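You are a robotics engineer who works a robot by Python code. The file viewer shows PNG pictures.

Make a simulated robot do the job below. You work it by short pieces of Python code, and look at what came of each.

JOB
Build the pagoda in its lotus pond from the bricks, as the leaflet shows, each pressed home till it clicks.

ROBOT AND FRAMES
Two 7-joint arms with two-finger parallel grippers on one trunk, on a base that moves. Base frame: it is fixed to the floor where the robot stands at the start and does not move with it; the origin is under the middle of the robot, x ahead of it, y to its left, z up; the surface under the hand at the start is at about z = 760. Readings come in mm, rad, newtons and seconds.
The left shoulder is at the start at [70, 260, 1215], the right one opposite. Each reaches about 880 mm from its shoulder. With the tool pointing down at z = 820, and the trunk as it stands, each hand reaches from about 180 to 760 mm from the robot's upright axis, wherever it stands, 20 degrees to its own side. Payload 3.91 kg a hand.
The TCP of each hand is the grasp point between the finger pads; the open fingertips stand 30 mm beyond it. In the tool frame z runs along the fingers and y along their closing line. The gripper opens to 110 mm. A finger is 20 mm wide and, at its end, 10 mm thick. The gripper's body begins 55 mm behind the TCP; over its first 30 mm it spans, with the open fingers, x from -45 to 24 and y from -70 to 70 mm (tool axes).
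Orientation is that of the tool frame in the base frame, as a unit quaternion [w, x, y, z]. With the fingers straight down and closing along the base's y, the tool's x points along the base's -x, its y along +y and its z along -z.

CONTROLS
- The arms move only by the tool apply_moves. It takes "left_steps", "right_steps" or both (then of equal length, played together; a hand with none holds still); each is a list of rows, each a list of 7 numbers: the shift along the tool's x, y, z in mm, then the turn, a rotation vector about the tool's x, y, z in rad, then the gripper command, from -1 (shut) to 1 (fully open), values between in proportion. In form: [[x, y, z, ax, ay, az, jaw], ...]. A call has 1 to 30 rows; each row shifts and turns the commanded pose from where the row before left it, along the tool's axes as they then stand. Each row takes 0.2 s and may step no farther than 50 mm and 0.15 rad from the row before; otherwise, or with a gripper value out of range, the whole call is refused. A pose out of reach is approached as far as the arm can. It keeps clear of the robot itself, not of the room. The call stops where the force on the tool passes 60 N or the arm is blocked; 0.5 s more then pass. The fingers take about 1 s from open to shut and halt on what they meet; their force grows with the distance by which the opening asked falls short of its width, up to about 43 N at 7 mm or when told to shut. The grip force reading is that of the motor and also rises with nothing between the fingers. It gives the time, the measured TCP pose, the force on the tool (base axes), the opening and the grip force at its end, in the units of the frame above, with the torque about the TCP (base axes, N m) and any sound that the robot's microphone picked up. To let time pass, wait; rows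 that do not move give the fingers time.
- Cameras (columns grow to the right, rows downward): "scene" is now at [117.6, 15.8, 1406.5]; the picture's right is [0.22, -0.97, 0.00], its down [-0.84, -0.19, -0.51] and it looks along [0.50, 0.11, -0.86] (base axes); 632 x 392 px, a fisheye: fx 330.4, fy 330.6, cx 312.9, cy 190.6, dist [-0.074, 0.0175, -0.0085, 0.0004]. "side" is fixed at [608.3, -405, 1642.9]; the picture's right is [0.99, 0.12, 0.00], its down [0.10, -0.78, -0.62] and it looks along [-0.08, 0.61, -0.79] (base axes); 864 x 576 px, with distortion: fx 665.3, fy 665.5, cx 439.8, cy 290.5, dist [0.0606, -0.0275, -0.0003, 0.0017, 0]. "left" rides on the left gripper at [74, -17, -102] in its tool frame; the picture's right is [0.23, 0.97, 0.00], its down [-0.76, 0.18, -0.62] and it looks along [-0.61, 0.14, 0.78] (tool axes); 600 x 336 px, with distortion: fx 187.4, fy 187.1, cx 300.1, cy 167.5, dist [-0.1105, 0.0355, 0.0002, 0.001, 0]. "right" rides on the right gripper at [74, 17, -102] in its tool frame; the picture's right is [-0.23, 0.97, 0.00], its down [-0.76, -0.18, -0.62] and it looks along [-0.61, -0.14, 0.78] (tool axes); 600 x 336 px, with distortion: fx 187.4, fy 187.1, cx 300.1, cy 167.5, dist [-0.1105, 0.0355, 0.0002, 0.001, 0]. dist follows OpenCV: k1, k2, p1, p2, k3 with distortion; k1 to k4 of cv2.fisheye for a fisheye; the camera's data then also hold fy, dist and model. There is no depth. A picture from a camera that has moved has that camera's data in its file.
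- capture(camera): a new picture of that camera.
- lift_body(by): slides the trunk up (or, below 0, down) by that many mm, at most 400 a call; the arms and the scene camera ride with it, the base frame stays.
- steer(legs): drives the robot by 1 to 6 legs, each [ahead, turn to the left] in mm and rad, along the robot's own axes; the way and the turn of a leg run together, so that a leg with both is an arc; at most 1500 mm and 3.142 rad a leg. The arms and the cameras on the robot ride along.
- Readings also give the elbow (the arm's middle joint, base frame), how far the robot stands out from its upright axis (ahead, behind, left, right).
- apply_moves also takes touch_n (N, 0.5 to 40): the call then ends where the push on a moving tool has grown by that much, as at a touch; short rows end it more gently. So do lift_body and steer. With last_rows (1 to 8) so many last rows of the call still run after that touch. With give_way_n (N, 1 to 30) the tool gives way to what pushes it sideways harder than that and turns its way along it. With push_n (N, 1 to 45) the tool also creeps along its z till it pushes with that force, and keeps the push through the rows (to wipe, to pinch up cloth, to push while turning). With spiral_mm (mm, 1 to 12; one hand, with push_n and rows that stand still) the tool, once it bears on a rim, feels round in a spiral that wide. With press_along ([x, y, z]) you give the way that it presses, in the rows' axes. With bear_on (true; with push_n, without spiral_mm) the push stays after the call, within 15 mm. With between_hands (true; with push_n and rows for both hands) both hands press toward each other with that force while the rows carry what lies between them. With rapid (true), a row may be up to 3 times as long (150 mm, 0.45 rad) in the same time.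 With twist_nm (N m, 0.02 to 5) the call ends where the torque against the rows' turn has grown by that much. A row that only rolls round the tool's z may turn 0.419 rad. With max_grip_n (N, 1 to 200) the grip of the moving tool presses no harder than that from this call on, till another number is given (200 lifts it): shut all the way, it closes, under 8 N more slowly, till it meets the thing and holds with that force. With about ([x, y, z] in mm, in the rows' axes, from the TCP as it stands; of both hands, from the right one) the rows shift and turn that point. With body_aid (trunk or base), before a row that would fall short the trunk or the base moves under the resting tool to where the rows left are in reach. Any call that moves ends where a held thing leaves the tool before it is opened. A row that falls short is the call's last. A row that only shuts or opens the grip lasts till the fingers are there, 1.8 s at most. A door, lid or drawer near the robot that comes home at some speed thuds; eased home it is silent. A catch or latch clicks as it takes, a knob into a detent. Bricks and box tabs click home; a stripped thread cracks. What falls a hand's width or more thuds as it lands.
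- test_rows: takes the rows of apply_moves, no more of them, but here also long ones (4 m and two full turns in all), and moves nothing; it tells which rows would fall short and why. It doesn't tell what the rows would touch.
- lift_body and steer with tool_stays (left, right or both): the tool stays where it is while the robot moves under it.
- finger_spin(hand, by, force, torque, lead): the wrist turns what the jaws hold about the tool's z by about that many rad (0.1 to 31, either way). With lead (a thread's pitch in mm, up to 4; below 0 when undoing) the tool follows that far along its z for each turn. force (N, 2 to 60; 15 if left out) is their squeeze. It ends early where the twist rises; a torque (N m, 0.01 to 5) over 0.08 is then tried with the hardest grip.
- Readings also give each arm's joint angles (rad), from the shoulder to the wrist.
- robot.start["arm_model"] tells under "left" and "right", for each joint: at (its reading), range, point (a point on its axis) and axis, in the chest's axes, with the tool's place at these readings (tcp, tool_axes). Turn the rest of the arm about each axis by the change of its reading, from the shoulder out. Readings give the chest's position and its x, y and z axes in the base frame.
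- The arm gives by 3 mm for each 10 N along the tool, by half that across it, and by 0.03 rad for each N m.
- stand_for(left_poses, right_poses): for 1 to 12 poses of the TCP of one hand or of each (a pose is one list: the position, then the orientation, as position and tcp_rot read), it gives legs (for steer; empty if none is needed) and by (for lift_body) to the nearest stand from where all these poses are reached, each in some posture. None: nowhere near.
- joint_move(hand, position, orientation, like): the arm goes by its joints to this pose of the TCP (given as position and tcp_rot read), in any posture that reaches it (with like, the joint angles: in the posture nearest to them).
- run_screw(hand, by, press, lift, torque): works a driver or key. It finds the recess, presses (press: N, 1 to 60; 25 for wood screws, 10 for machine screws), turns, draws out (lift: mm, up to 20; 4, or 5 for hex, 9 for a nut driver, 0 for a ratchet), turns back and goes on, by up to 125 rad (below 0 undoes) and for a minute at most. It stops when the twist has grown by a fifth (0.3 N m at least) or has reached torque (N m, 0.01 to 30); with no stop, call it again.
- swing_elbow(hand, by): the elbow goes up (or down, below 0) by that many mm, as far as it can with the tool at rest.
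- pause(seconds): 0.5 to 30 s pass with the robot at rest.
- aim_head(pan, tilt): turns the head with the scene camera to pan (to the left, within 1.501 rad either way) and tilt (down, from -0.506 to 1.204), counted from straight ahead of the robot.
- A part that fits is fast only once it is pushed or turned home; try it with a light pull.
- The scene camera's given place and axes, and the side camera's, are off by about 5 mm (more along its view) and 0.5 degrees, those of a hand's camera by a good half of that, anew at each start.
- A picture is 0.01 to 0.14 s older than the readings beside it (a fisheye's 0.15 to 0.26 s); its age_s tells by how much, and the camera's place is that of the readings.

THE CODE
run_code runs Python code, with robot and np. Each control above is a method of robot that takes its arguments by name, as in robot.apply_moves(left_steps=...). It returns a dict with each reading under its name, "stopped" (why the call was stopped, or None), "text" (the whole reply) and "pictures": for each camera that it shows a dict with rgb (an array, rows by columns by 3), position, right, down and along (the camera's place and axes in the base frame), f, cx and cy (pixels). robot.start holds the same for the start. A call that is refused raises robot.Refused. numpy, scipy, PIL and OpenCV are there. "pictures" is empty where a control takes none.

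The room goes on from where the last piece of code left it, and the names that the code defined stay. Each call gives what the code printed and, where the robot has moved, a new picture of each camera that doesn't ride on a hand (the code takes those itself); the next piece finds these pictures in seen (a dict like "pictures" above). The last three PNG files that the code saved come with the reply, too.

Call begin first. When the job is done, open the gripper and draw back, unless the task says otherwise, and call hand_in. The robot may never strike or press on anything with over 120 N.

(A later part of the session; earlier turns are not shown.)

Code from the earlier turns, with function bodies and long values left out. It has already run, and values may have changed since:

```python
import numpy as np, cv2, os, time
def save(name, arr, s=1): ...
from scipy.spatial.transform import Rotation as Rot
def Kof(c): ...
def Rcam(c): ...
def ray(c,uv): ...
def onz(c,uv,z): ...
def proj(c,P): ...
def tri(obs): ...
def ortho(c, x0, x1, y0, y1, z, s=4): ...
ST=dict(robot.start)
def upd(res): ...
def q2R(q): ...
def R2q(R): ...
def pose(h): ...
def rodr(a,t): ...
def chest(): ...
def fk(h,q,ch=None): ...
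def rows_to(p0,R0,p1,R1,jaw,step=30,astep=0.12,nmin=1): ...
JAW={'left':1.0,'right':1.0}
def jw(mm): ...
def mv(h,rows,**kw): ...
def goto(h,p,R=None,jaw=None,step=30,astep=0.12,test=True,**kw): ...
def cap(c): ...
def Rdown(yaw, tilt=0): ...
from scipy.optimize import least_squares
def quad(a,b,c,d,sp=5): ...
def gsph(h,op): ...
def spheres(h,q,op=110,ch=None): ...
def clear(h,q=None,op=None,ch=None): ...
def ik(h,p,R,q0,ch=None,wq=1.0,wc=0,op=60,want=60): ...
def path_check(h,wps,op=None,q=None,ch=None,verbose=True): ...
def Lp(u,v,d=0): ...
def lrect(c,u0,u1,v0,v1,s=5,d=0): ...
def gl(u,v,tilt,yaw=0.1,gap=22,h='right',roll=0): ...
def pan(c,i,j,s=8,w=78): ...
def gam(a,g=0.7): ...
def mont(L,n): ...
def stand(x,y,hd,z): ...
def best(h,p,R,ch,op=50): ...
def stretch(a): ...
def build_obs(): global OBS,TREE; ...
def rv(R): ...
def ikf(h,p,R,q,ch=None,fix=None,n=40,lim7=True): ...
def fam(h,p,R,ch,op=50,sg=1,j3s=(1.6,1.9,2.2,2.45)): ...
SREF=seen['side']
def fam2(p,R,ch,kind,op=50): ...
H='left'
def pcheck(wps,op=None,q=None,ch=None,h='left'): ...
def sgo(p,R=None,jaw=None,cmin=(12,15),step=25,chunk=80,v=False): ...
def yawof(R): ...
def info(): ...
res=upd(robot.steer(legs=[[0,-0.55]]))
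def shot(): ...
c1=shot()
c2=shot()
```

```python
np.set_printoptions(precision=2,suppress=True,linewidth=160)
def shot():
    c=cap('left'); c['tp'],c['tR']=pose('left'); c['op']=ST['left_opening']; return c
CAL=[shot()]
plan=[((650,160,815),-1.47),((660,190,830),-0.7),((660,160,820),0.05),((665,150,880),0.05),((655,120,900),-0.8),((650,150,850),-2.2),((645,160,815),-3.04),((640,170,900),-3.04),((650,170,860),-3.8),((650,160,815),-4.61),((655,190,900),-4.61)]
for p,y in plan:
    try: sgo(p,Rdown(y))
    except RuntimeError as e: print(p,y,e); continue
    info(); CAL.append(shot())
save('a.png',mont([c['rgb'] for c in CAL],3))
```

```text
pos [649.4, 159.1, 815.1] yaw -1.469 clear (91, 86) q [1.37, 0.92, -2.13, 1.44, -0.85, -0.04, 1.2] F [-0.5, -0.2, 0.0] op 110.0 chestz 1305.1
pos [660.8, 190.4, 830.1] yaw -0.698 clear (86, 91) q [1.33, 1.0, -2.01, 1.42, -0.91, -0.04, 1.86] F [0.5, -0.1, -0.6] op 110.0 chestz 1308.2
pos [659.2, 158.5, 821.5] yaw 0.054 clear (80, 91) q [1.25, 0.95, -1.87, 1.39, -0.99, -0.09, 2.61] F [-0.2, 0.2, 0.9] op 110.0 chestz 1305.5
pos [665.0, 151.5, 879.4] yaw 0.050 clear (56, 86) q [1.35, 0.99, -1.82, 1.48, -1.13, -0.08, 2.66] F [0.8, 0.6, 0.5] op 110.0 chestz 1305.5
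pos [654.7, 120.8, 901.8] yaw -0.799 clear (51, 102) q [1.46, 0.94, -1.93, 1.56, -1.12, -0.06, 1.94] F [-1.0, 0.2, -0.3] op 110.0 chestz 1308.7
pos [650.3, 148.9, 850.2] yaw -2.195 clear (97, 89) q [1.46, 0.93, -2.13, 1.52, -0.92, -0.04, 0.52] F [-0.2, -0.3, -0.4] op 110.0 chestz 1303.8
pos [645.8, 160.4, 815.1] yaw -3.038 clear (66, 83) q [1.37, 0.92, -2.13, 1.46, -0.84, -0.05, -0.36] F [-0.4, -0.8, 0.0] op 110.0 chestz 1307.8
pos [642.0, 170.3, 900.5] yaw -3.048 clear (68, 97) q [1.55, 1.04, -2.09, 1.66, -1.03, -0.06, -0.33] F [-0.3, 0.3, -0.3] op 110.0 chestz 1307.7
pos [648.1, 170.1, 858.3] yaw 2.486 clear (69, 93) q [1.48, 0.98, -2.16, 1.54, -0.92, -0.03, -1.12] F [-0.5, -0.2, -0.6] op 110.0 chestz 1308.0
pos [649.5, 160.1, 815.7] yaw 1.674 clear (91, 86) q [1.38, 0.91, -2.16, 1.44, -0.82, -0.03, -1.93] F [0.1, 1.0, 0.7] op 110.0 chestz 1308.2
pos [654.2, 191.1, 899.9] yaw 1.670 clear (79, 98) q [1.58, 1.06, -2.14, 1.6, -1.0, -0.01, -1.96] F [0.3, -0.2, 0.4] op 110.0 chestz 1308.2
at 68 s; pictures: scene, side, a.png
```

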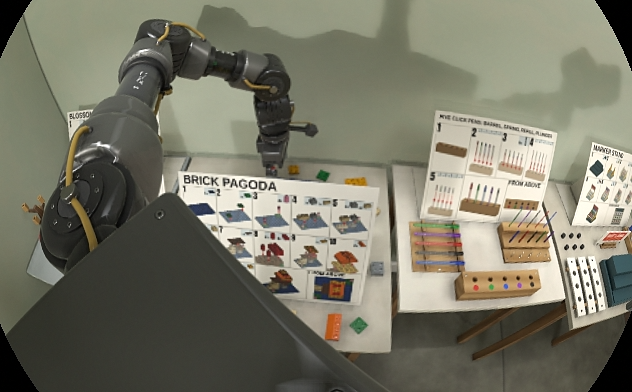

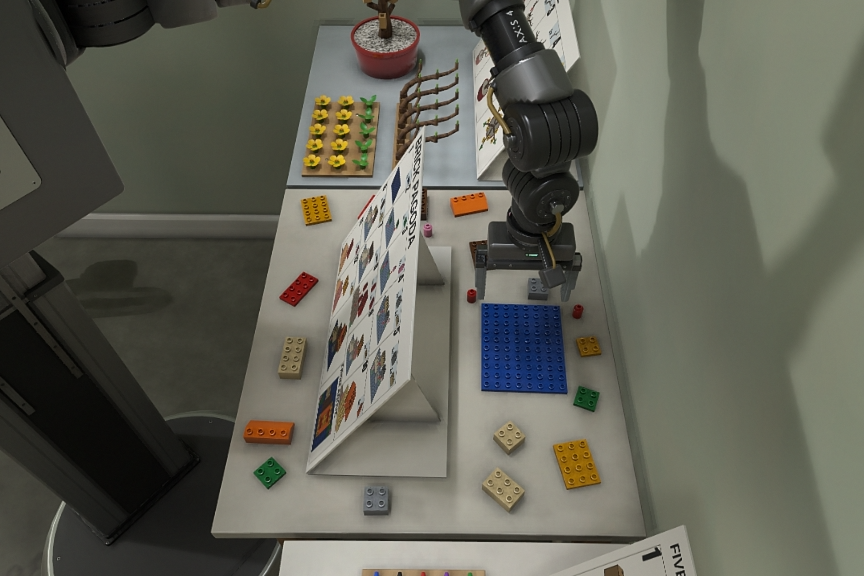

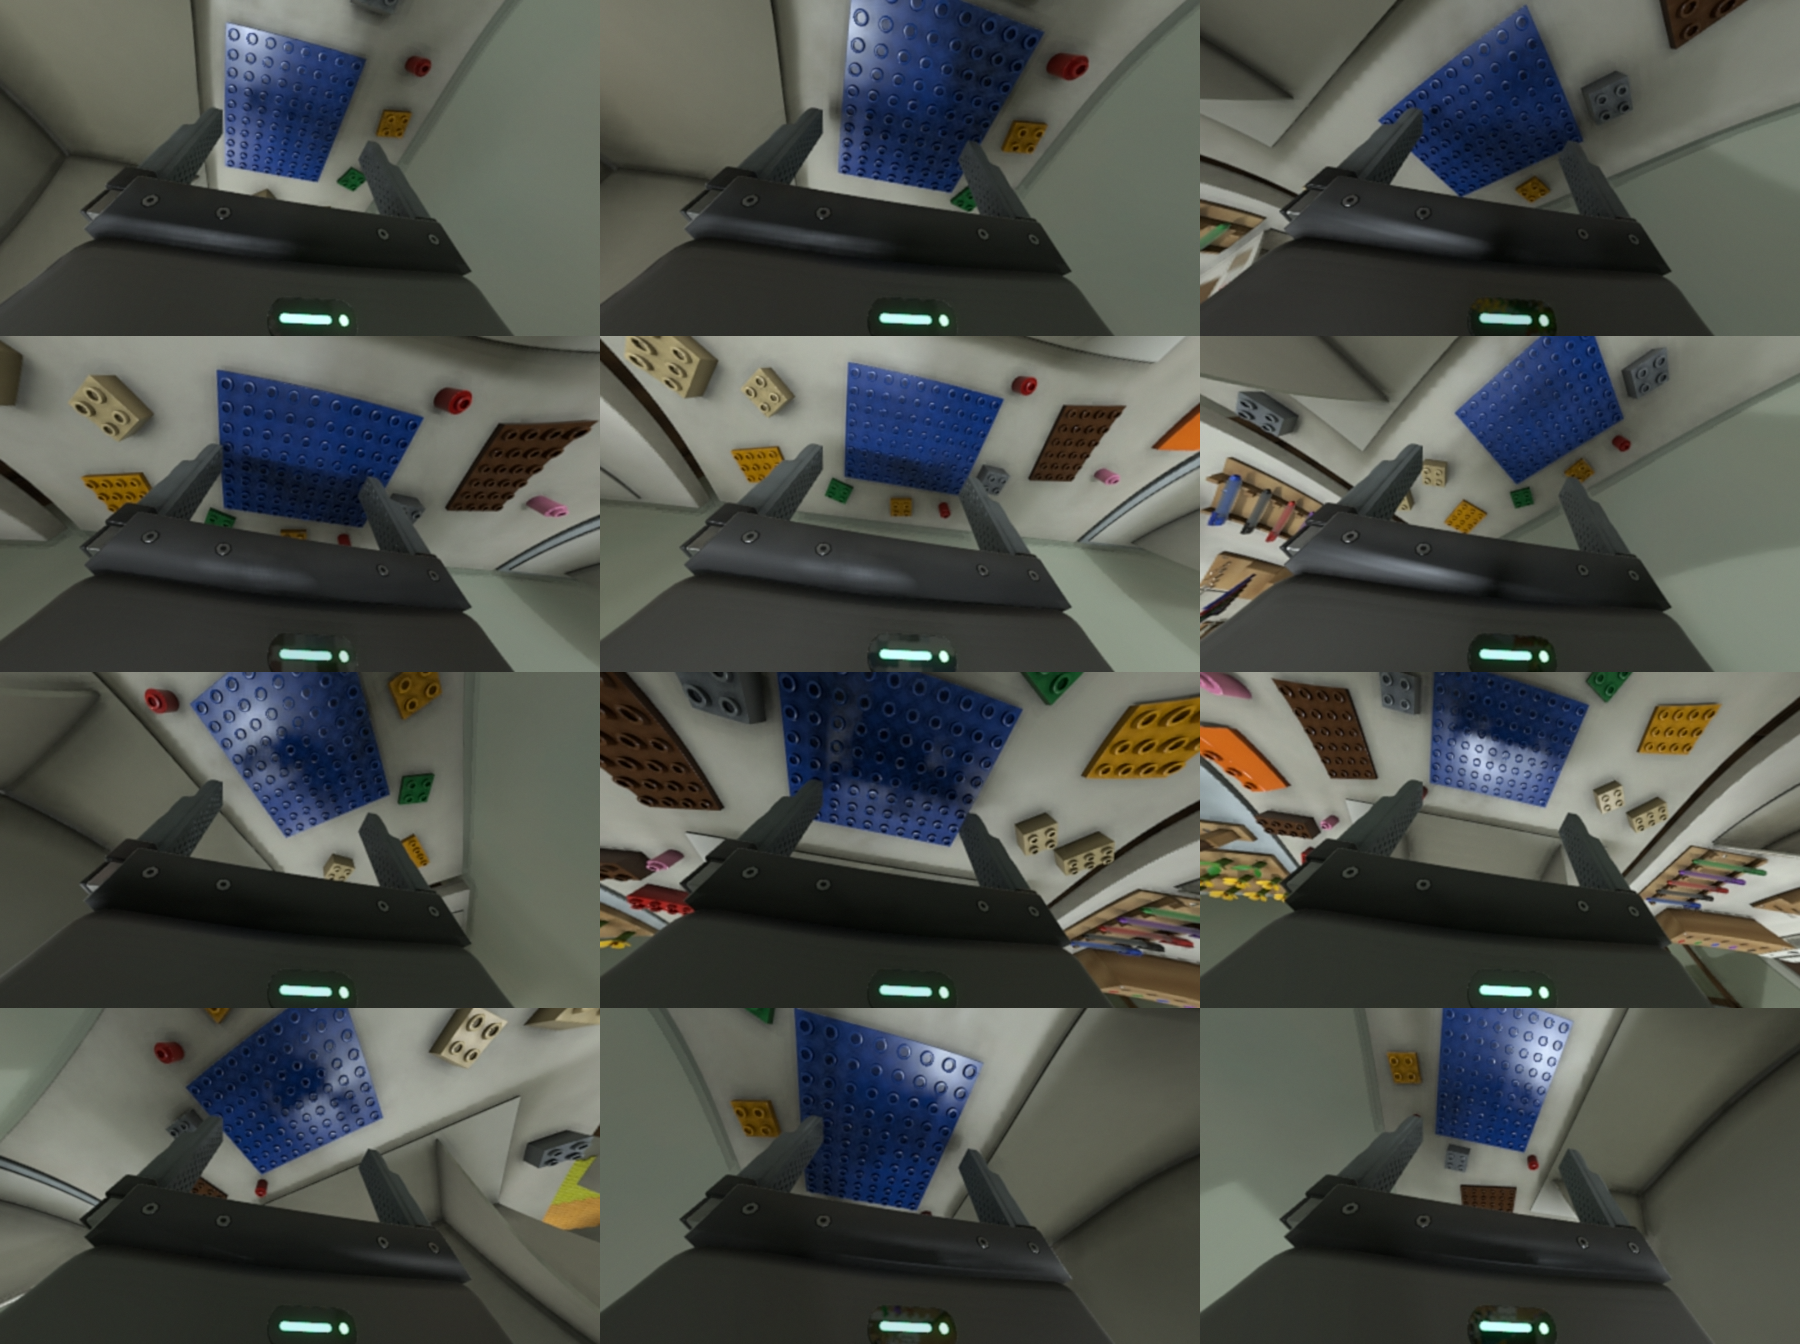

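```python
save('a.png',mont([ortho(c,540,800,0,320,763,1.4) for c in CAL],4))
save('b.png',np.hstack([ortho(SREF,540,800,0,320,763,2.4),ortho(seen['side'],540,800,0,320,763,2.4)]))
print(res['text'])
```

```text
t: 38.1
left_position: [537.8, 58.7, 1250.1]
left_tcp_rot: [0.0, 0.7, 0.714, -0.001]
left_ft_force: [-0.3, -0.1, 1.4]
left_ft_torque: [0.06, -0.03, 0.02]
left_opening: 110.0
left_grasp_force: 0.1
left_joint angles: [2.279, 0.829, -2.14, 2.19, -1.286, 0.365, 1.848]
left_elbow: [518.3, 295.1, 1561.9]
right_position: [195.0, -506.7, 1291.0]
right_tcp_rot: [0.0, 0.798, 0.603, -0.003]
right_ft_force: [0.6, 0.4, 1.1]
right_ft_torque: [0.01, -0.03, 0.0]
right_opening: 110.1
right_grasp_force: 0.0
right_joint angles: [2.403, 0.796, -2.182, 2.166, -1.295, 0.473, -2.152]
right_elbow: [-33.9, -581.5, 1593.9]
trunk travel left (down, up): [-906.0, 34.0]
robot x, y, heading: [0.6, 1.8, -0.547]
stands out: [499.0, 284.0, 598.0, 593.0]
chest position: [-0.3, -1.1, 1396.0]
chest axes: [[0.8548, -0.519, -0.0001], [0.519, 0.8548, 0.0008], [-0.0003, -0.0008, 1.0]]
head pan, tilt: [0.75, 0.902]
at 68 s; pictures: a.png, b.png
```

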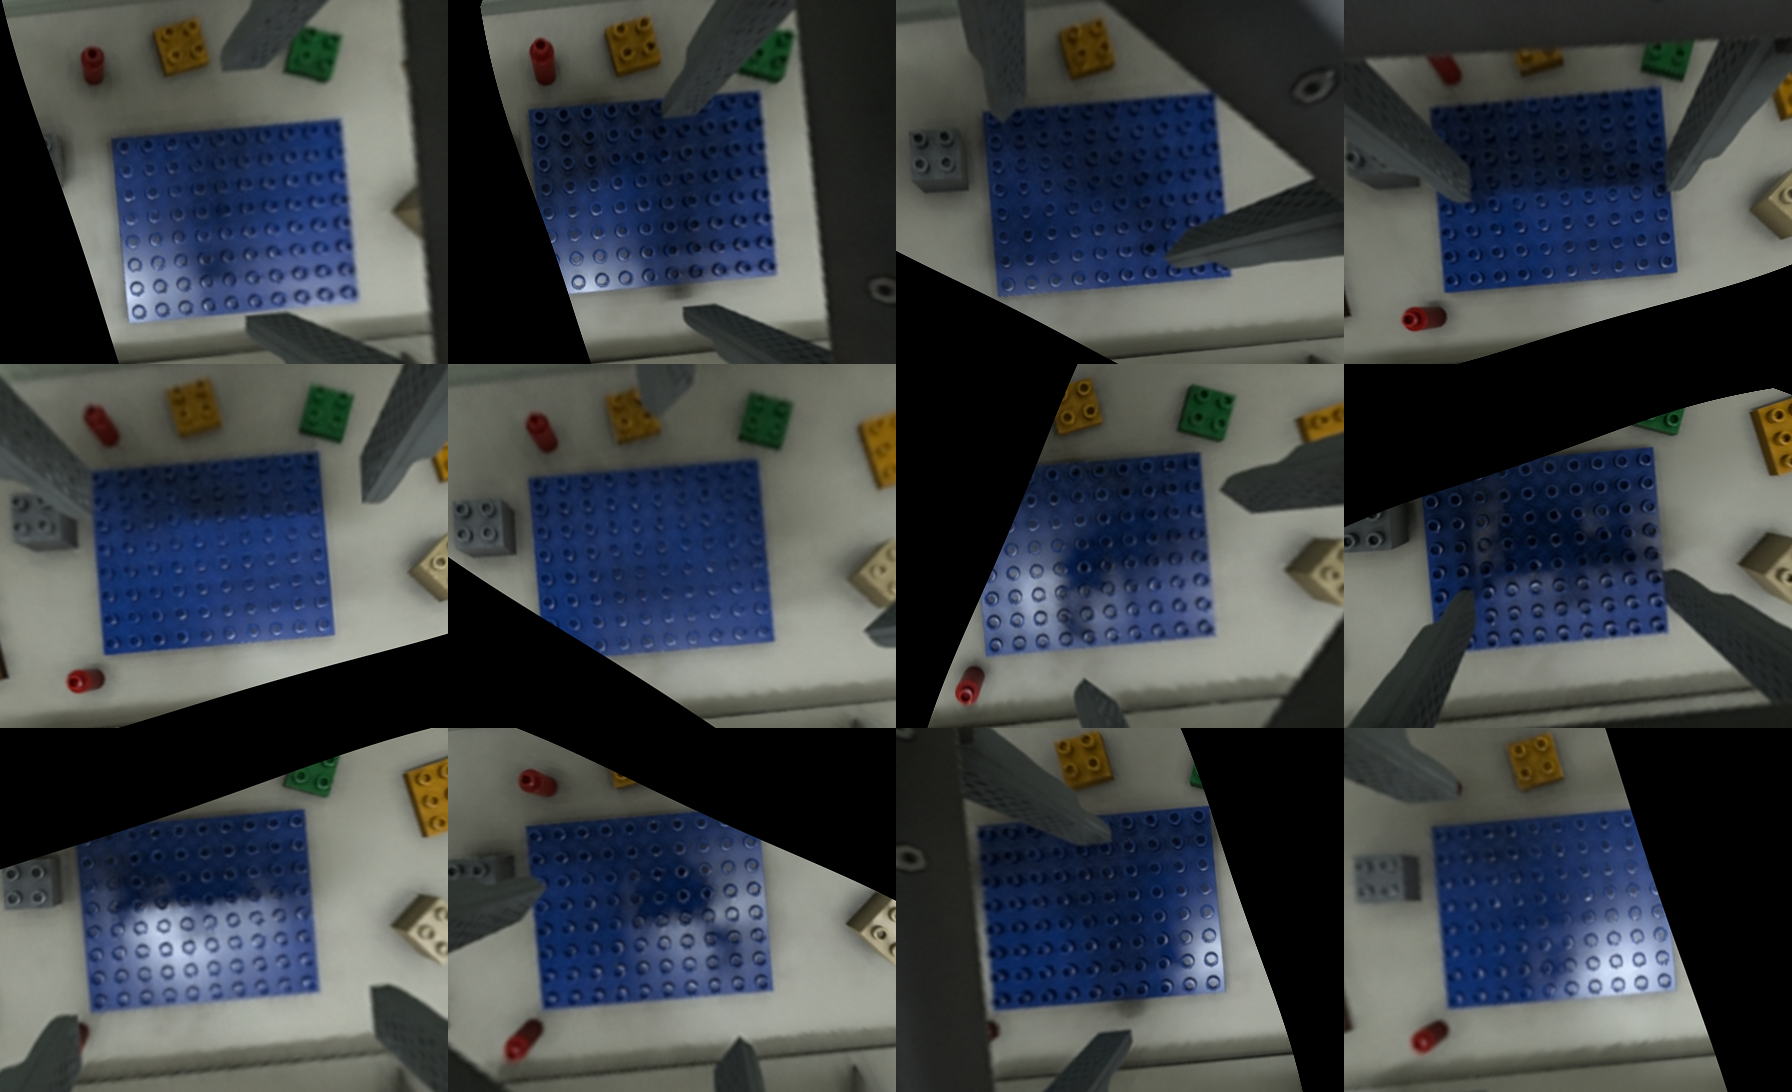

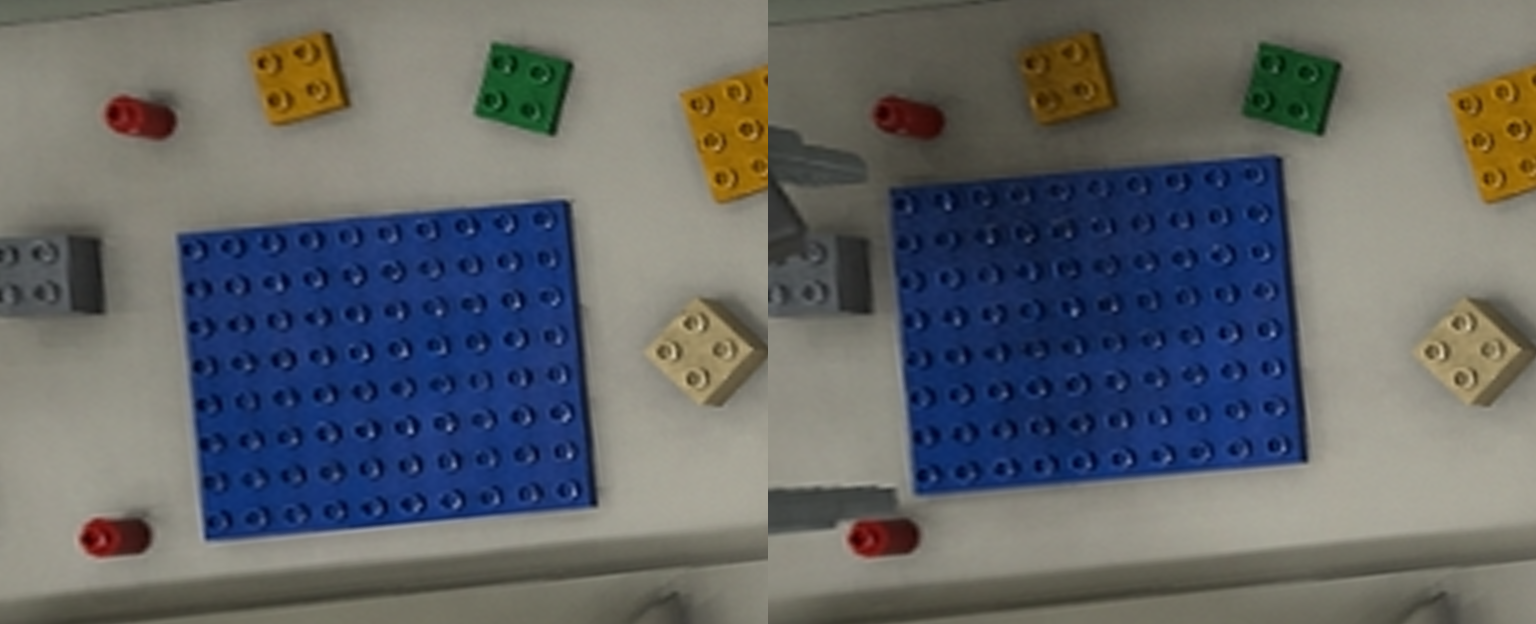

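```python
from scipy.ndimage import map_coordinates
from scipy.spatial import ConvexHull
# nominal mount
Ms=[(c['tR'].T@(c['position']-c['tp']),c['tR'].T@Rcam(c).T) for c in CAL]
M0t=np.mean([m[0] for m in Ms],0); M0R=Rot.from_matrix([m[1] for m in Ms]).mean().as_matrix()
print(M0t,np.std([m[0] for m in Ms],0)); print(M0R)
HE=np.zeros(6)  # correction: shift (tool axes), rotvec (tool axes)
def toolof(c):
    R=Rcam(c).T@M0R.T; return c['position']-R@M0t,R
def camat(c,tp,tR,he=None):
    he=HE if he is None else he
    Rc=tR@Rot.from_rotvec(he[3:6]).as_matrix()@M0R; d=dict(c)
    d['position']=tp+tR@(M0t+he[:3]); d['right'],d['down'],d['along']=Rc[:,0],Rc[:,1],Rc[:,2]; d['tp']=tp; d['tR']=tR
    return d
def fixcam(c,he=None):
    tp,tR=toolof(c); return camat(c,tp,tR,he)
def boxpts(x0,x1,y0,y1,z0,z1): return np.array([[x,y,z] for x in(x0,x1) for y in(y0,y1) for z in(z0,z1)],float)
def fillhull(m,c,P,val=1):
    P=np.array(P,float); Q=[P[i]*(1-t)+P[j]*t for i in range(len(P)) for j in range(i) for t in(0,.33,.66,1)]
    uv=proj(c,Q); uv=uv[(np.abs(uv)<3000).all(1)]
    if len(uv)>3: cv2.fillConvexPoly(m,cv2.convexHull(np.round(uv).astype(np.int32)),val)
def gmask(c,pad=1.5):
    ct=camat(c,np.zeros(3),np.eye(3)); m=np.zeros(c['rgb'].shape[:2],np.uint8); o=c['op']/2
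    for s in(-1,1):
        fillhull(m,ct,boxpts(-10-pad,10+pad,s*(o-pad),s*(o+10+pad),0,30+pad)); fillhull(m,ct,boxpts(-11-pad,11+pad,s*(o-pad),s*(o+18+pad),-55,6))
    cv2.fillPoly(m,[np.array([[60,160],[190,180],[440,217],[500,280],[600,336],[0,336]],np.int32)],1)
    return m
def edgefind(img,uv,nr,w=4,mask=None,mincon=12):
    # subpixel crossing along outward normal nr
    t=np.arange(-w-2.5,w+2.51,0.25); xs=uv[:,0:1]+nr[:,0:1]*t; ys=uv[:,1:2]+nr[:,1:2]*t
    pr=np.stack([map_coordinates(img[...,k].astype(float),[ys,xs],order=1,mode='nearest') for k in range(3)],-1)
    ok=(xs.min(1)>0)&(xs.max(1)<img.shape[1]-1)&(ys.min(1)>0)&(ys.max(1)<img.shape[0]-1)
    if mask is not None: ok&=map_coordinates(mask,[ys,xs],order=0,mode='nearest')[:,6:-6].max(1)==0
    off=np.zeros(len(uv))
    for i in np.where(ok)[0]:
        p=pr[i]; dc=p[-4:].mean(0)-p[:4].mean(0); n=np.linalg.norm(dc)
        if n<mincon: ok[i]=False; continue
        f=p@dc/n; g=f[6:]-f[:-6]; k=int(np.argmax(g[7:-7]))+7+3
        if g[k-3]<0.25*n: ok[i]=False; continue
        a=max(k-8,0);b=min(k+8,len(t)-1); d=np.maximum(np.diff(f[a:b+1]),0)**2
        off[i]=((t[a:b]+0.125)*d).sum()/d.sum()
    return off,ok
def Rz(a): return np.array([[np.cos(a),-np.sin(a),0],[np.sin(a),np.cos(a),0],[0,0,1.]])
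def base_samples(c,bp,L=(64,80),th=4.):
    # bp: x,y,ztop,yaw ; returns local points (x,y,bottom?) and tangents
    S=[];T=[];cl=Rz(bp[3]).T@(c['position']-bp[:3])
    for ax,sg in[(0,1),(0,-1),(1,1),(1,-1)]:
        vis=cl[ax]*sg>L[ax]; o=1-ax
        for s in np.arange(-L[o]+16,L[o]-15,16):
            for ds in((-5,0,5) if vis else(-2,2)):
                p=np.zeros(3);p[ax]=sg;p[o]=(s+ds)/L[o];p[2]=-1 if vis else 0; t=np.zeros(3);t[o]=1; S.append(p);T.append(t)
    return np.array(S),np.array(T)
def base_obs(c,bp,L,th,w,mask):
    S,T=base_samples(c,bp,L,th); R=Rz(bp[3]); P=bp[:3]+(S*[L[0],L[1],th])@R.T
    uv=proj(c,P); d=proj(c,P+T@R.T)-uv; d/=np.linalg.norm(d,axis=1,keepdims=True)+1e-9; nr=np.c_[-d[:,1],d[:,0]]
    out=S.copy(); out[:,2]=0; out[T>0]=0
    nr*=np.sign(((proj(c,P+out@R.T)-uv)*nr).sum(1))[:,None]
    off,ok=edgefind(c['rgb'],uv,nr,w,mask)
    return S[ok],(uv+nr*off[:,None])[ok],nr[ok]
bp=np.array([666.,181,764,0.095]); 
X=np.r_[np.zeros(6),bp,64,80,4,0]
views=CAL[1:]
for it,w in enumerate((6,4,2.5,2)):
    HE=X[:6].copy()
    OB=[base_obs(fixcam(c),X[6:10],X[10:12],X[12],w,gmask(c)) for c in views]
    def f(X):
        r=[]
        for c,(S,uv,nr) in zip(views,OB):
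            P=X[6:9]+(S*X[10:13])@Rz(X[9]).T
            r.append(((proj(fixcam(c,X[:6]),P)-uv)*nr).sum(1)+X[13])
        return np.concatenate(r+[X[:3]/3,X[3:6]/0.006,[(X[12]-4)/2,X[13]/0.2]])
    s=least_squares(f,X,loss='soft_l1',f_scale=0.7,x_scale=np.r_[1,1,1,.01,.01,.01,1,1,1,.01,1,1,1,1]); X=s.x
    print(w,len(s.fun),np.median(np.abs(s.fun)),np.round(X,4).tolist())
HE=X[:6].copy()
```

```text
[  73.66  -17.24 -102.25] [0.98 1.24 0.73]
[[ 0.23 -0.76 -0.61]
 [ 0.97  0.18  0.14]
 [-0.   -0.62  0.78]]
6 527 1.0566016406491974 [5.5642, 2.8691, -0.3219, -0.0107, -0.0299, 0.0312, 667.0665, 176.4328, 765.9266, 0.0626, 63.2717, 79.1922, 18.3913, 1.3339]
4 482 0.741916825134394 [8.6434, 1.6937, -0.4132, -0.0163, -0.0485, 0.023, 667.0835, 175.4736, 768.264, 0.0674, 62.0359, 78.0708, 18.5126, 2.4965]
2.5 494 0.601583824203336 [12.097, 0.7544, -0.2485, -0.0181, -0.0618, 0.0159, 666.9427, 175.6834, 766.8042, 0.0716, 61.9087, 77.9932, 11.8874, 3.1859]
2 387 0.7607394504746807 [12.2044, -1.4227, 0.2166, -0.0254, -0.0652, 0.0087, 666.4906, 176.2985, 767.7116, 0.0783, 59.9702, 75.5601, 7.2313, 3.7484]
at 68 s; pictures: none, as the robot has not moved
```

```python
def pert(c,he,d):
    tp,tR=c['_t']
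    return camat(c,tp+d[:3],Rot.from_rotvec(d[3:6]).as_matrix()@tR,he)
for c in CAL:
    tp,tR=toolof(c); c['_t']=((tp+c['tp'])/2,Rot.from_matrix([tR,c['tR']]).mean().as_matrix())
    print(tp-c['tp'],Rot.from_matrix(tR@c['tR'].T).as_rotvec()*1000)
nv=len(views)
X=np.r_[np.zeros(6),664,174.5,765,0.09,64,80,4,0,np.zeros(6*nv)]
for it,w in enumerate((6,4,2.5,2)):
    HE=X[:6].copy()
    cams=[pert(c,X[:6],X[14+6*i:20+6*i]) for i,c in enumerate(views)]
    OB=[base_obs(c,X[6:10],X[10:12],X[12],w,gmask(c)) for c in cams]
    def f(X):
        r=[]
        for i,(c,(S,uv,nr)) in enumerate(zip(views,OB)):
            P=X[6:9]+(S*X[10:13])@Rz(X[9]).T
            r.append((((proj(pert(c,X[:6],X[14+6*i:20+6*i]),P)-uv)*nr).sum(1)+X[13])/0.3)
        r=np.concatenate(r); r=r/np.sqrt(np.sqrt(1+r**2))
        return np.r_[r,X[:3]/3,X[3:6]/0.006,(X[12]-4)/2,X[13]/0.15,(X[10]/8-X[11]/10)/0.01,(X[14:].reshape(-1,6)/[.6,.6,.6,.002,.002,.002]).ravel()]
    s=least_squares(f,X,x_scale=np.r_[1,1,1,.01,.01,.01,1,1,1,.01,1,1,1,1,[1,1,1,.01,.01,.01]*nv]); X=s.x
    print(w,len(s.fun),np.median(np.abs(s.fun))*0.3,np.round(X[:14],4).tolist())
HE=X[:6].copy(); print(X[14:].reshape(-1,6)*[1,1,1,1000,1000,1000])
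print(np.sqrt(np.diag(np.linalg.inv(s.jac.T@s.jac)))[:14].round(4).tolist())
def dline(img,c,P,col,s,off=(0,0),closed=True):
    P=np.array(P,float); 
    if closed: P=np.vstack([P,P[:1]])
    Q=np.vstack([a+np.outer(np.linspace(0,1,6),b-a) for a,b in zip(P[:-1],P[1:])])
    uv=(proj(c,Q)-off+0.5)*s-0.5
    if np.abs(uv).max()<2e4: cv2.polylines(img,[np.round(uv*16).astype(np.int32)],False,col,1,cv2.LINE_AA,4)
ims=[]
for i in(2,7):
    c=pert(views[i],X[:6],X[14+6*i:20+6*i]); im=cv2.resize(c['rgb'][0:200,190:450],None,fx=3.5,fy=3.5,interpolation=cv2.INTER_CUBIC)
    for z in(0,-1): dline(im,c,X[6:9]+(np.array([[1,1,z],[1,-1,z],[-1,-1,z],[-1,1,z]])*X[10:13])@Rz(X[9]).T,(255,255,0),3.5,(190,0))
    ims.append(im)
save('a.png',np.hstack(ims))
```

```text
[0.92 0.85 0.8 ] [-0.46 -0.79  3.11]
[ 1.05 -0.51  0.42] [-1.07 -0.2   1.37]
[-0.9   0.41  0.79] [-1.64  1.68 -0.93]
[-0.2   2.53 -0.79] [ 0.72 -0.67 -0.47]
[2.07 0.07 0.7 ] [-0.    1.25  0.82]
[-0.83 -0.45 -0.12] [2.3  0.83 0.1 ]
[ 0.11  1.32 -1.1 ] [ 1.26  1.29 -1.74]
[-1.15 -1.85  0.49] [-0.08  0.54 -0.79]
[ 0.71  0.75 -0.41] [0.63 1.4  2.06]
[2.15 1.22 0.5 ] [-0.9  -1.28 -1.19]
[ 0.34  0.91 -1.22] [ 0.8   1.44 -0.57]
[ 0.97  0.09 -0.06] [ 0.3   1.04 -1.78]
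6 610 0.14997196698299842 [-1.3952, 3.7078, 0.1925, -0.0038, -0.0098, 0.0004, 665.5183, 174.0319, 768.1229, 0.0837, 63.9452, 80.0942, 5.6926, 0.2381]
4 640 0.09760004593080883 [-2.248, 3.4954, 0.1808, -0.0069, -0.0108, -0.0002, 665.8231, 173.9065, 771.0003, 0.086, 63.5864, 79.5315, 4.1745, 0.0785]
2.5 658 0.09721247681149527 [-2.4452, 3.4814, 0.2277, -0.0069, -0.0099, -0.0002, 665.838, 173.9042, 771.035, 0.0862, 63.5891, 79.4948, 3.556, 0.0503]
2 630 0.09686551606358555 [-2.3817, 3.4356, 0.2243, -0.0072, -0.0103, -0.0002, 665.8422, 173.9067, 771.1124, 0.0861, 63.5585, 79.4501, 3.4745, 0.0745]
[[ 0.38  0.22  0.55  1.08 -0.94  1.76]
 [ 0.65  0.55  0.14  0.57 -1.19 -1.3 ]
 [ 0.79  0.6  -0.27  0.54 -0.16  0.49]
 [-0.2   0.77 -0.32  0.39 -0.18  1.24]
 [ 0.3  -0.57 -0.89 -1.85  0.45 -1.02]
 [-0.7   0.09 -0.17 -0.81  0.28 -0.02]
 [-0.82  0.61  0.54  0.6  -0.19 -0.68]
 [-0.77  0.15 -0.62 -0.01  0.21  0.41]
 [ 0.23  0.99 -0.07  0.95  0.27  0.22]
 [ 0.08 -3.91  0.34 -1.41  0.05  0.18]
 [ 0.07  0.49  0.78 -0.09 -0.18 -1.37]]
[0.4447, 0.5005, 2.9966, 0.0016, 0.0015, 0.0052, 0.2112, 0.2123, 3.1377, 0.0053, 0.3552, 0.4299, 1.5447, 0.126]
at 68 s; pictures: a.png
```

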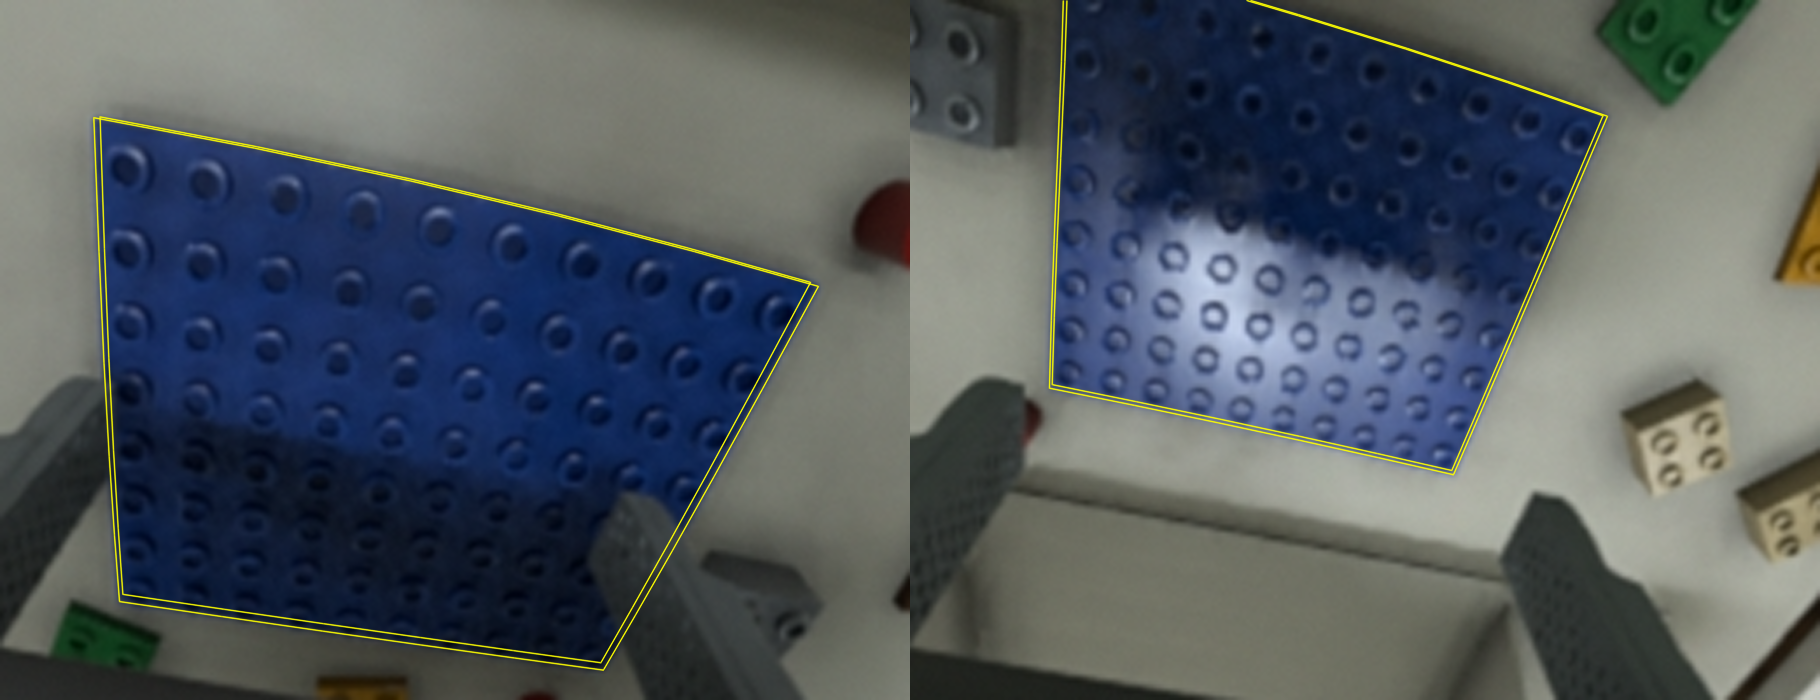

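```python
def Rt(yaw,tilt=0,roll=0): return Rdown(yaw,tilt)@Rot.from_euler('x',roll).as_matrix()
plan=[((660,160,850),Rt(-4.61,0.45)),((665,175,860),Rt(-4.61,-0.3)),((665,175,860),Rt(-3.04,0,0.0)),((665,175,860),Rt(-3.04,0,0.4)),((665,175,860),Rt(-3.04,0,-0.4)),((665,175,850),Rt(-1.47,0.0)),((665,195,840),Rt(-1.47,0.5)),((665,175,870),Rt(-1.47,-0.3)),((665,175,860),Rt(-0.0,0,0.4)),((665,175,860),Rt(-0.0,0,-0.4))]
for p,R in plan:
    try: sgo(p,R,cmin=(25,25))
    except RuntimeError as e: print(p,e); continue
    info(); CAL.append(shot())
save('a.png',mont([c['rgb'] for c in CAL[12:]],3))
```

```text
pos [661.0, 158.6, 848.8] yaw 1.676 clear (79, 97) q [1.43, 0.61, -2.24, 1.21, -1.26, 0.03, -1.83] F [-0.9, 0.1, 0.0] op 110.0 chestz 1305.7
pos [665.6, 176.9, 859.4] yaw 1.672 clear (73, 96) q [1.39, 1.15, -2.05, 1.52, -0.67, 0.11, -2.11] F [1.2, -0.1, -0.2] op 110.0 chestz 1305.7
pos [664.3, 175.1, 860.6] yaw -3.040 clear (44, 85) q [1.34, 1.01, -1.88, 1.46, -1.06, -0.07, -0.48] F [0.0, -0.1, -0.4] op 110.0 chestz 1305.5
pos [666.6, 174.2, 859.6] yaw -3.042 clear (44, 82) q [1.38, 0.72, -2.03, 1.24, -1.34, -0.09, -0.35] F [0.1, 0.0, -0.3] op 110.0 chestz 1306.9
pos [665.5, 174.1, 860.8] yaw -3.042 clear (45, 99) q [1.24, 1.2, -1.86, 1.51, -0.64, 0.15, -0.62] F [-0.1, 0.2, 0.1] op 110.0 chestz 1304.8
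pos [665.8, 171.5, 848.1] yaw -1.475 clear (73, 81) q [1.21, 1.0, -1.69, 1.4, -1.12, -0.12, 1.03] F [0.4, 0.3, 0.1] op 110.0 chestz 1304.4
pos [663.5, 197.3, 839.1] yaw -1.473 clear (72, 86) q [0.98, 1.23, -1.62, 1.41, -0.59, 0.26, 0.83] F [0.2, 0.7, 0.0] op 110.0 chestz 1306.1
pos [666.2, 173.3, 870.5] yaw -1.469 clear (72, 78) q [1.34, 0.83, -1.86, 1.32, -1.37, -0.16, 1.18] F [0.2, -0.2, 1.0] op 110.0 chestz 1304.8
pos [665.8, 173.4, 859.0] yaw 0.000 clear (72, 87) q [1.04, 1.18, -1.54, 1.44, -0.81, 0.16, 2.34] F [-0.6, 0.4, 0.2] op 110.0 chestz 1304.3
pos [665.1, 174.4, 858.8] yaw -0.002 clear (69, 88) q [1.34, 0.76, -1.92, 1.28, -1.39, -0.2, 2.7] F [-0.9, -0.7, -0.2] op 110.0 chestz 1305.6
at 94 s; pictures: scene, side, a.png
```

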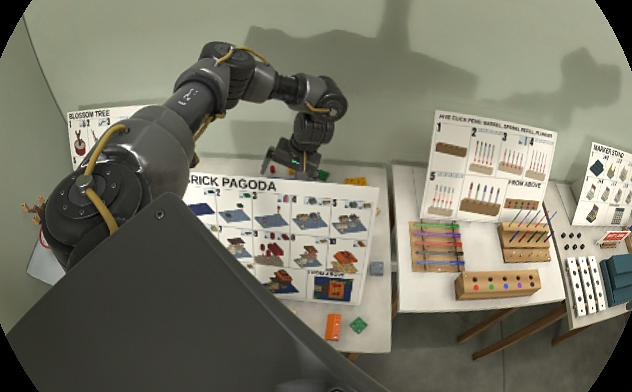

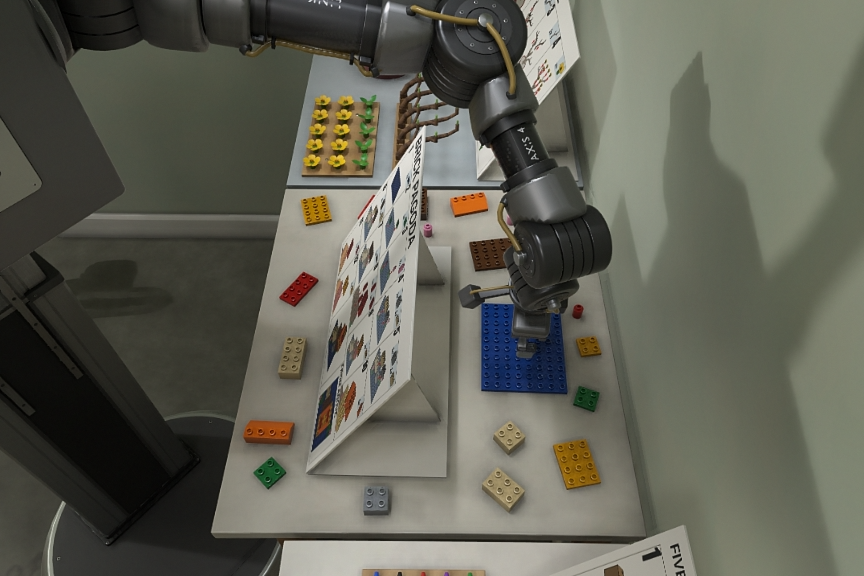

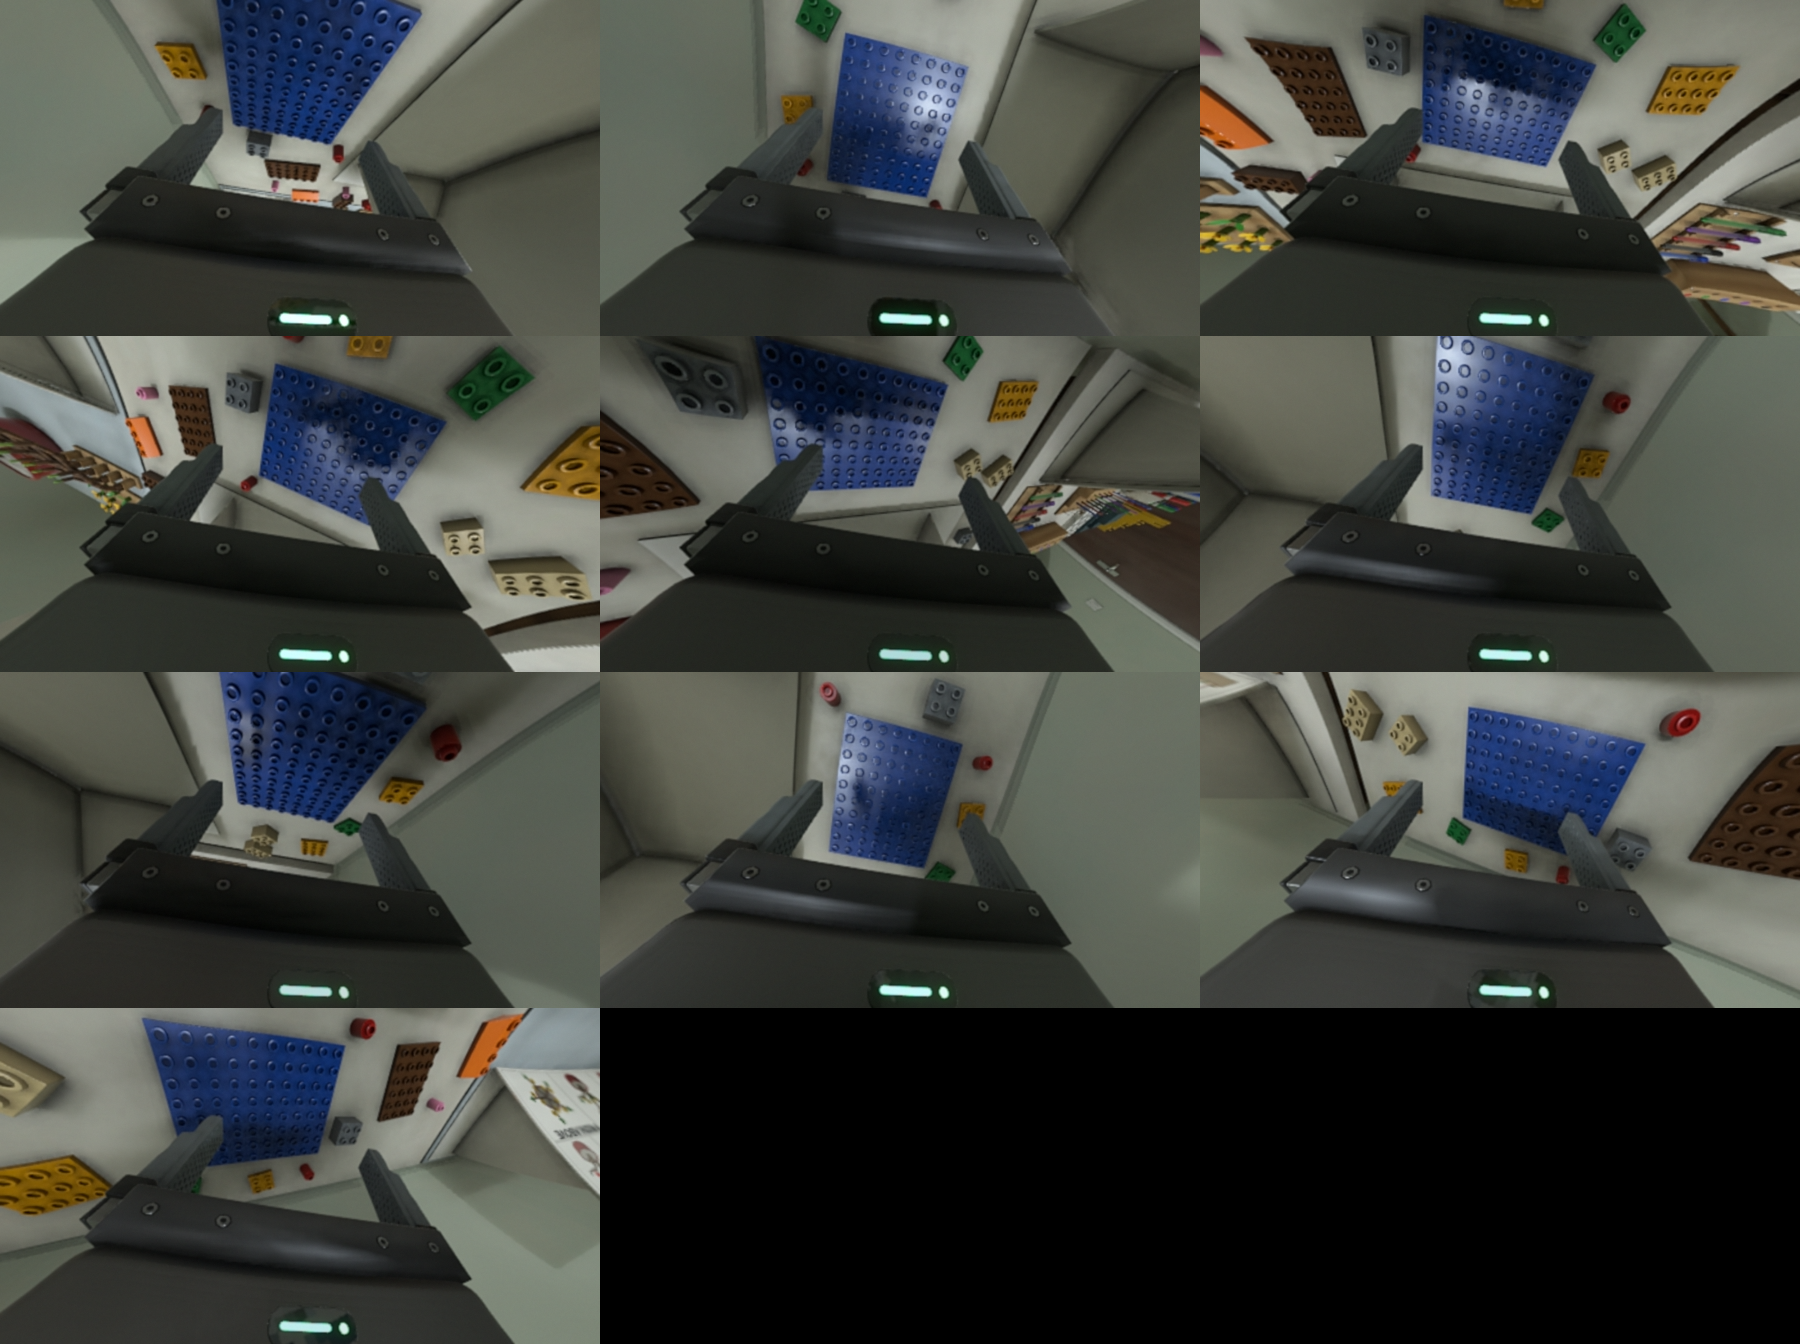

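```python
def sett(c):
    tp,tR=toolof(c); c['_t']=((tp+c['tp'])/2,Rot.from_matrix([tR,c['tR']]).mean().as_matrix()); return c
for c in CAL[12:]: sett(c)
views=CAL[1:]; nv=len(views)
X=np.r_[X[:14],np.zeros(6*nv)]
from scipy.sparse import lil_matrix
for it,w in enumerate((5,3,2.5,2)):
    HE=X[:6].copy()
    cams=[pert(c,X[:6],X[14+6*i:20+6*i]) for i,c in enumerate(views)]
    OB=[base_obs(c,X[6:10],X[10:12],X[12],w,gmask(c)) for c in cams]
    def f(X):
        r=[]
        for i,(c,(S,uv,nr)) in enumerate(zip(views,OB)):
            P=X[6:9]+(S*X[10:13])@Rz(X[9]).T
            r.append((((proj(pert(c,X[:6],X[14+6*i:20+6*i]),P)-uv)*nr).sum(1)+X[13])/0.3)
        r=np.concatenate(r); r=r/np.sqrt(np.sqrt(1+r**2))
        return np.r_[r,X[:3]/3,X[3:6]/0.008,(X[12]-5)/2,X[13]/0.15,(X[10]/8-X[11]/10)/0.01,(X[14:].reshape(-1,6)/[.6,.6,.6,.0012,.0012,.0012]).ravel()]
    s=least_squares(f,X,x_scale=np.r_[1,1,1,.01,.01,.01,1,1,1,.01,1,1,1,1,[1,1,1,.01,.01,.01]*nv],max_nfev=8); X=s.x
    print(w,len(s.fun),np.median(np.abs(s.fun))*0.3,np.round(X[:14],4).tolist())
HE=X[:6].copy(); print(np.abs(X[14:].reshape(-1,6)*[1,1,1,1000,1000,1000]).max(0))
print(np.sqrt(np.diag(np.linalg.inv(s.jac.T@s.jac)))[:14].round(4).tolist())
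def dbox(im,c,B,col,s,off):
    for a,b in[(0,1),(2,3),(4,5),(6,7),(0,2),(1,3),(4,6),(5,7),(0,4),(1,5),(2,6),(3,7)]: dline(im,c,B[[a,b]],col,s,off,False)
c=CAL[13]; ct=camat(c,np.zeros(3),np.eye(3)); ims=[]
for sg,off in[(-1,(160,90)),(1,(340,120))]:
    im=cv2.resize(gam(c['rgb'])[off[1]:off[1]+80,off[0]:off[0]+80],None,fx=10,fy=10,interpolation=cv2.INTER_CUBIC)
    dbox(im,ct,boxpts(-10,10,sg*55,sg*65,0,30),(255,255,0),10,off); ims.append(im)
save('a.png',np.hstack(ims))
```

```text
5 1171 0.099958761152074 [-2.9541, 3.2535, 4.8192, -0.0067, -0.0085, -0.0039, 665.711, 173.4305, 765.449, 0.0895, 64.0129, 80.0727, 1.3713, -0.0979]
3 1296 0.11063401370274321 [-2.7846, 3.2025, 5.0016, -0.007, -0.0096, -0.0045, 665.7029, 173.4154, 765.5465, 0.09, 63.9385, 79.9811, 2.9842, -0.0891]
2.5 1324 0.1072192171210546 [-2.7778, 3.147, 4.9897, -0.0071, -0.0096, -0.0048, 665.7091, 173.4157, 765.5469, 0.0902, 63.9464, 79.9811, 2.9029, -0.085]
2 1346 0.10455649137340685 [-2.7904, 3.1644, 4.9717, -0.0071, -0.0095, -0.0047, 665.7098, 173.4235, 765.5383, 0.0901, 63.9737, 80.0081, 2.8575, -0.1074]
[0.68 1.15 0.85 1.5  0.69 1.72]
[0.3593, 0.3427, 0.7488, 0.001, 0.0009, 0.0028, 0.1389, 0.1401, 0.6638, 0.0027, 0.3088, 0.3752, 0.7122, 0.1033]
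at 94 s; pictures: a.png
```

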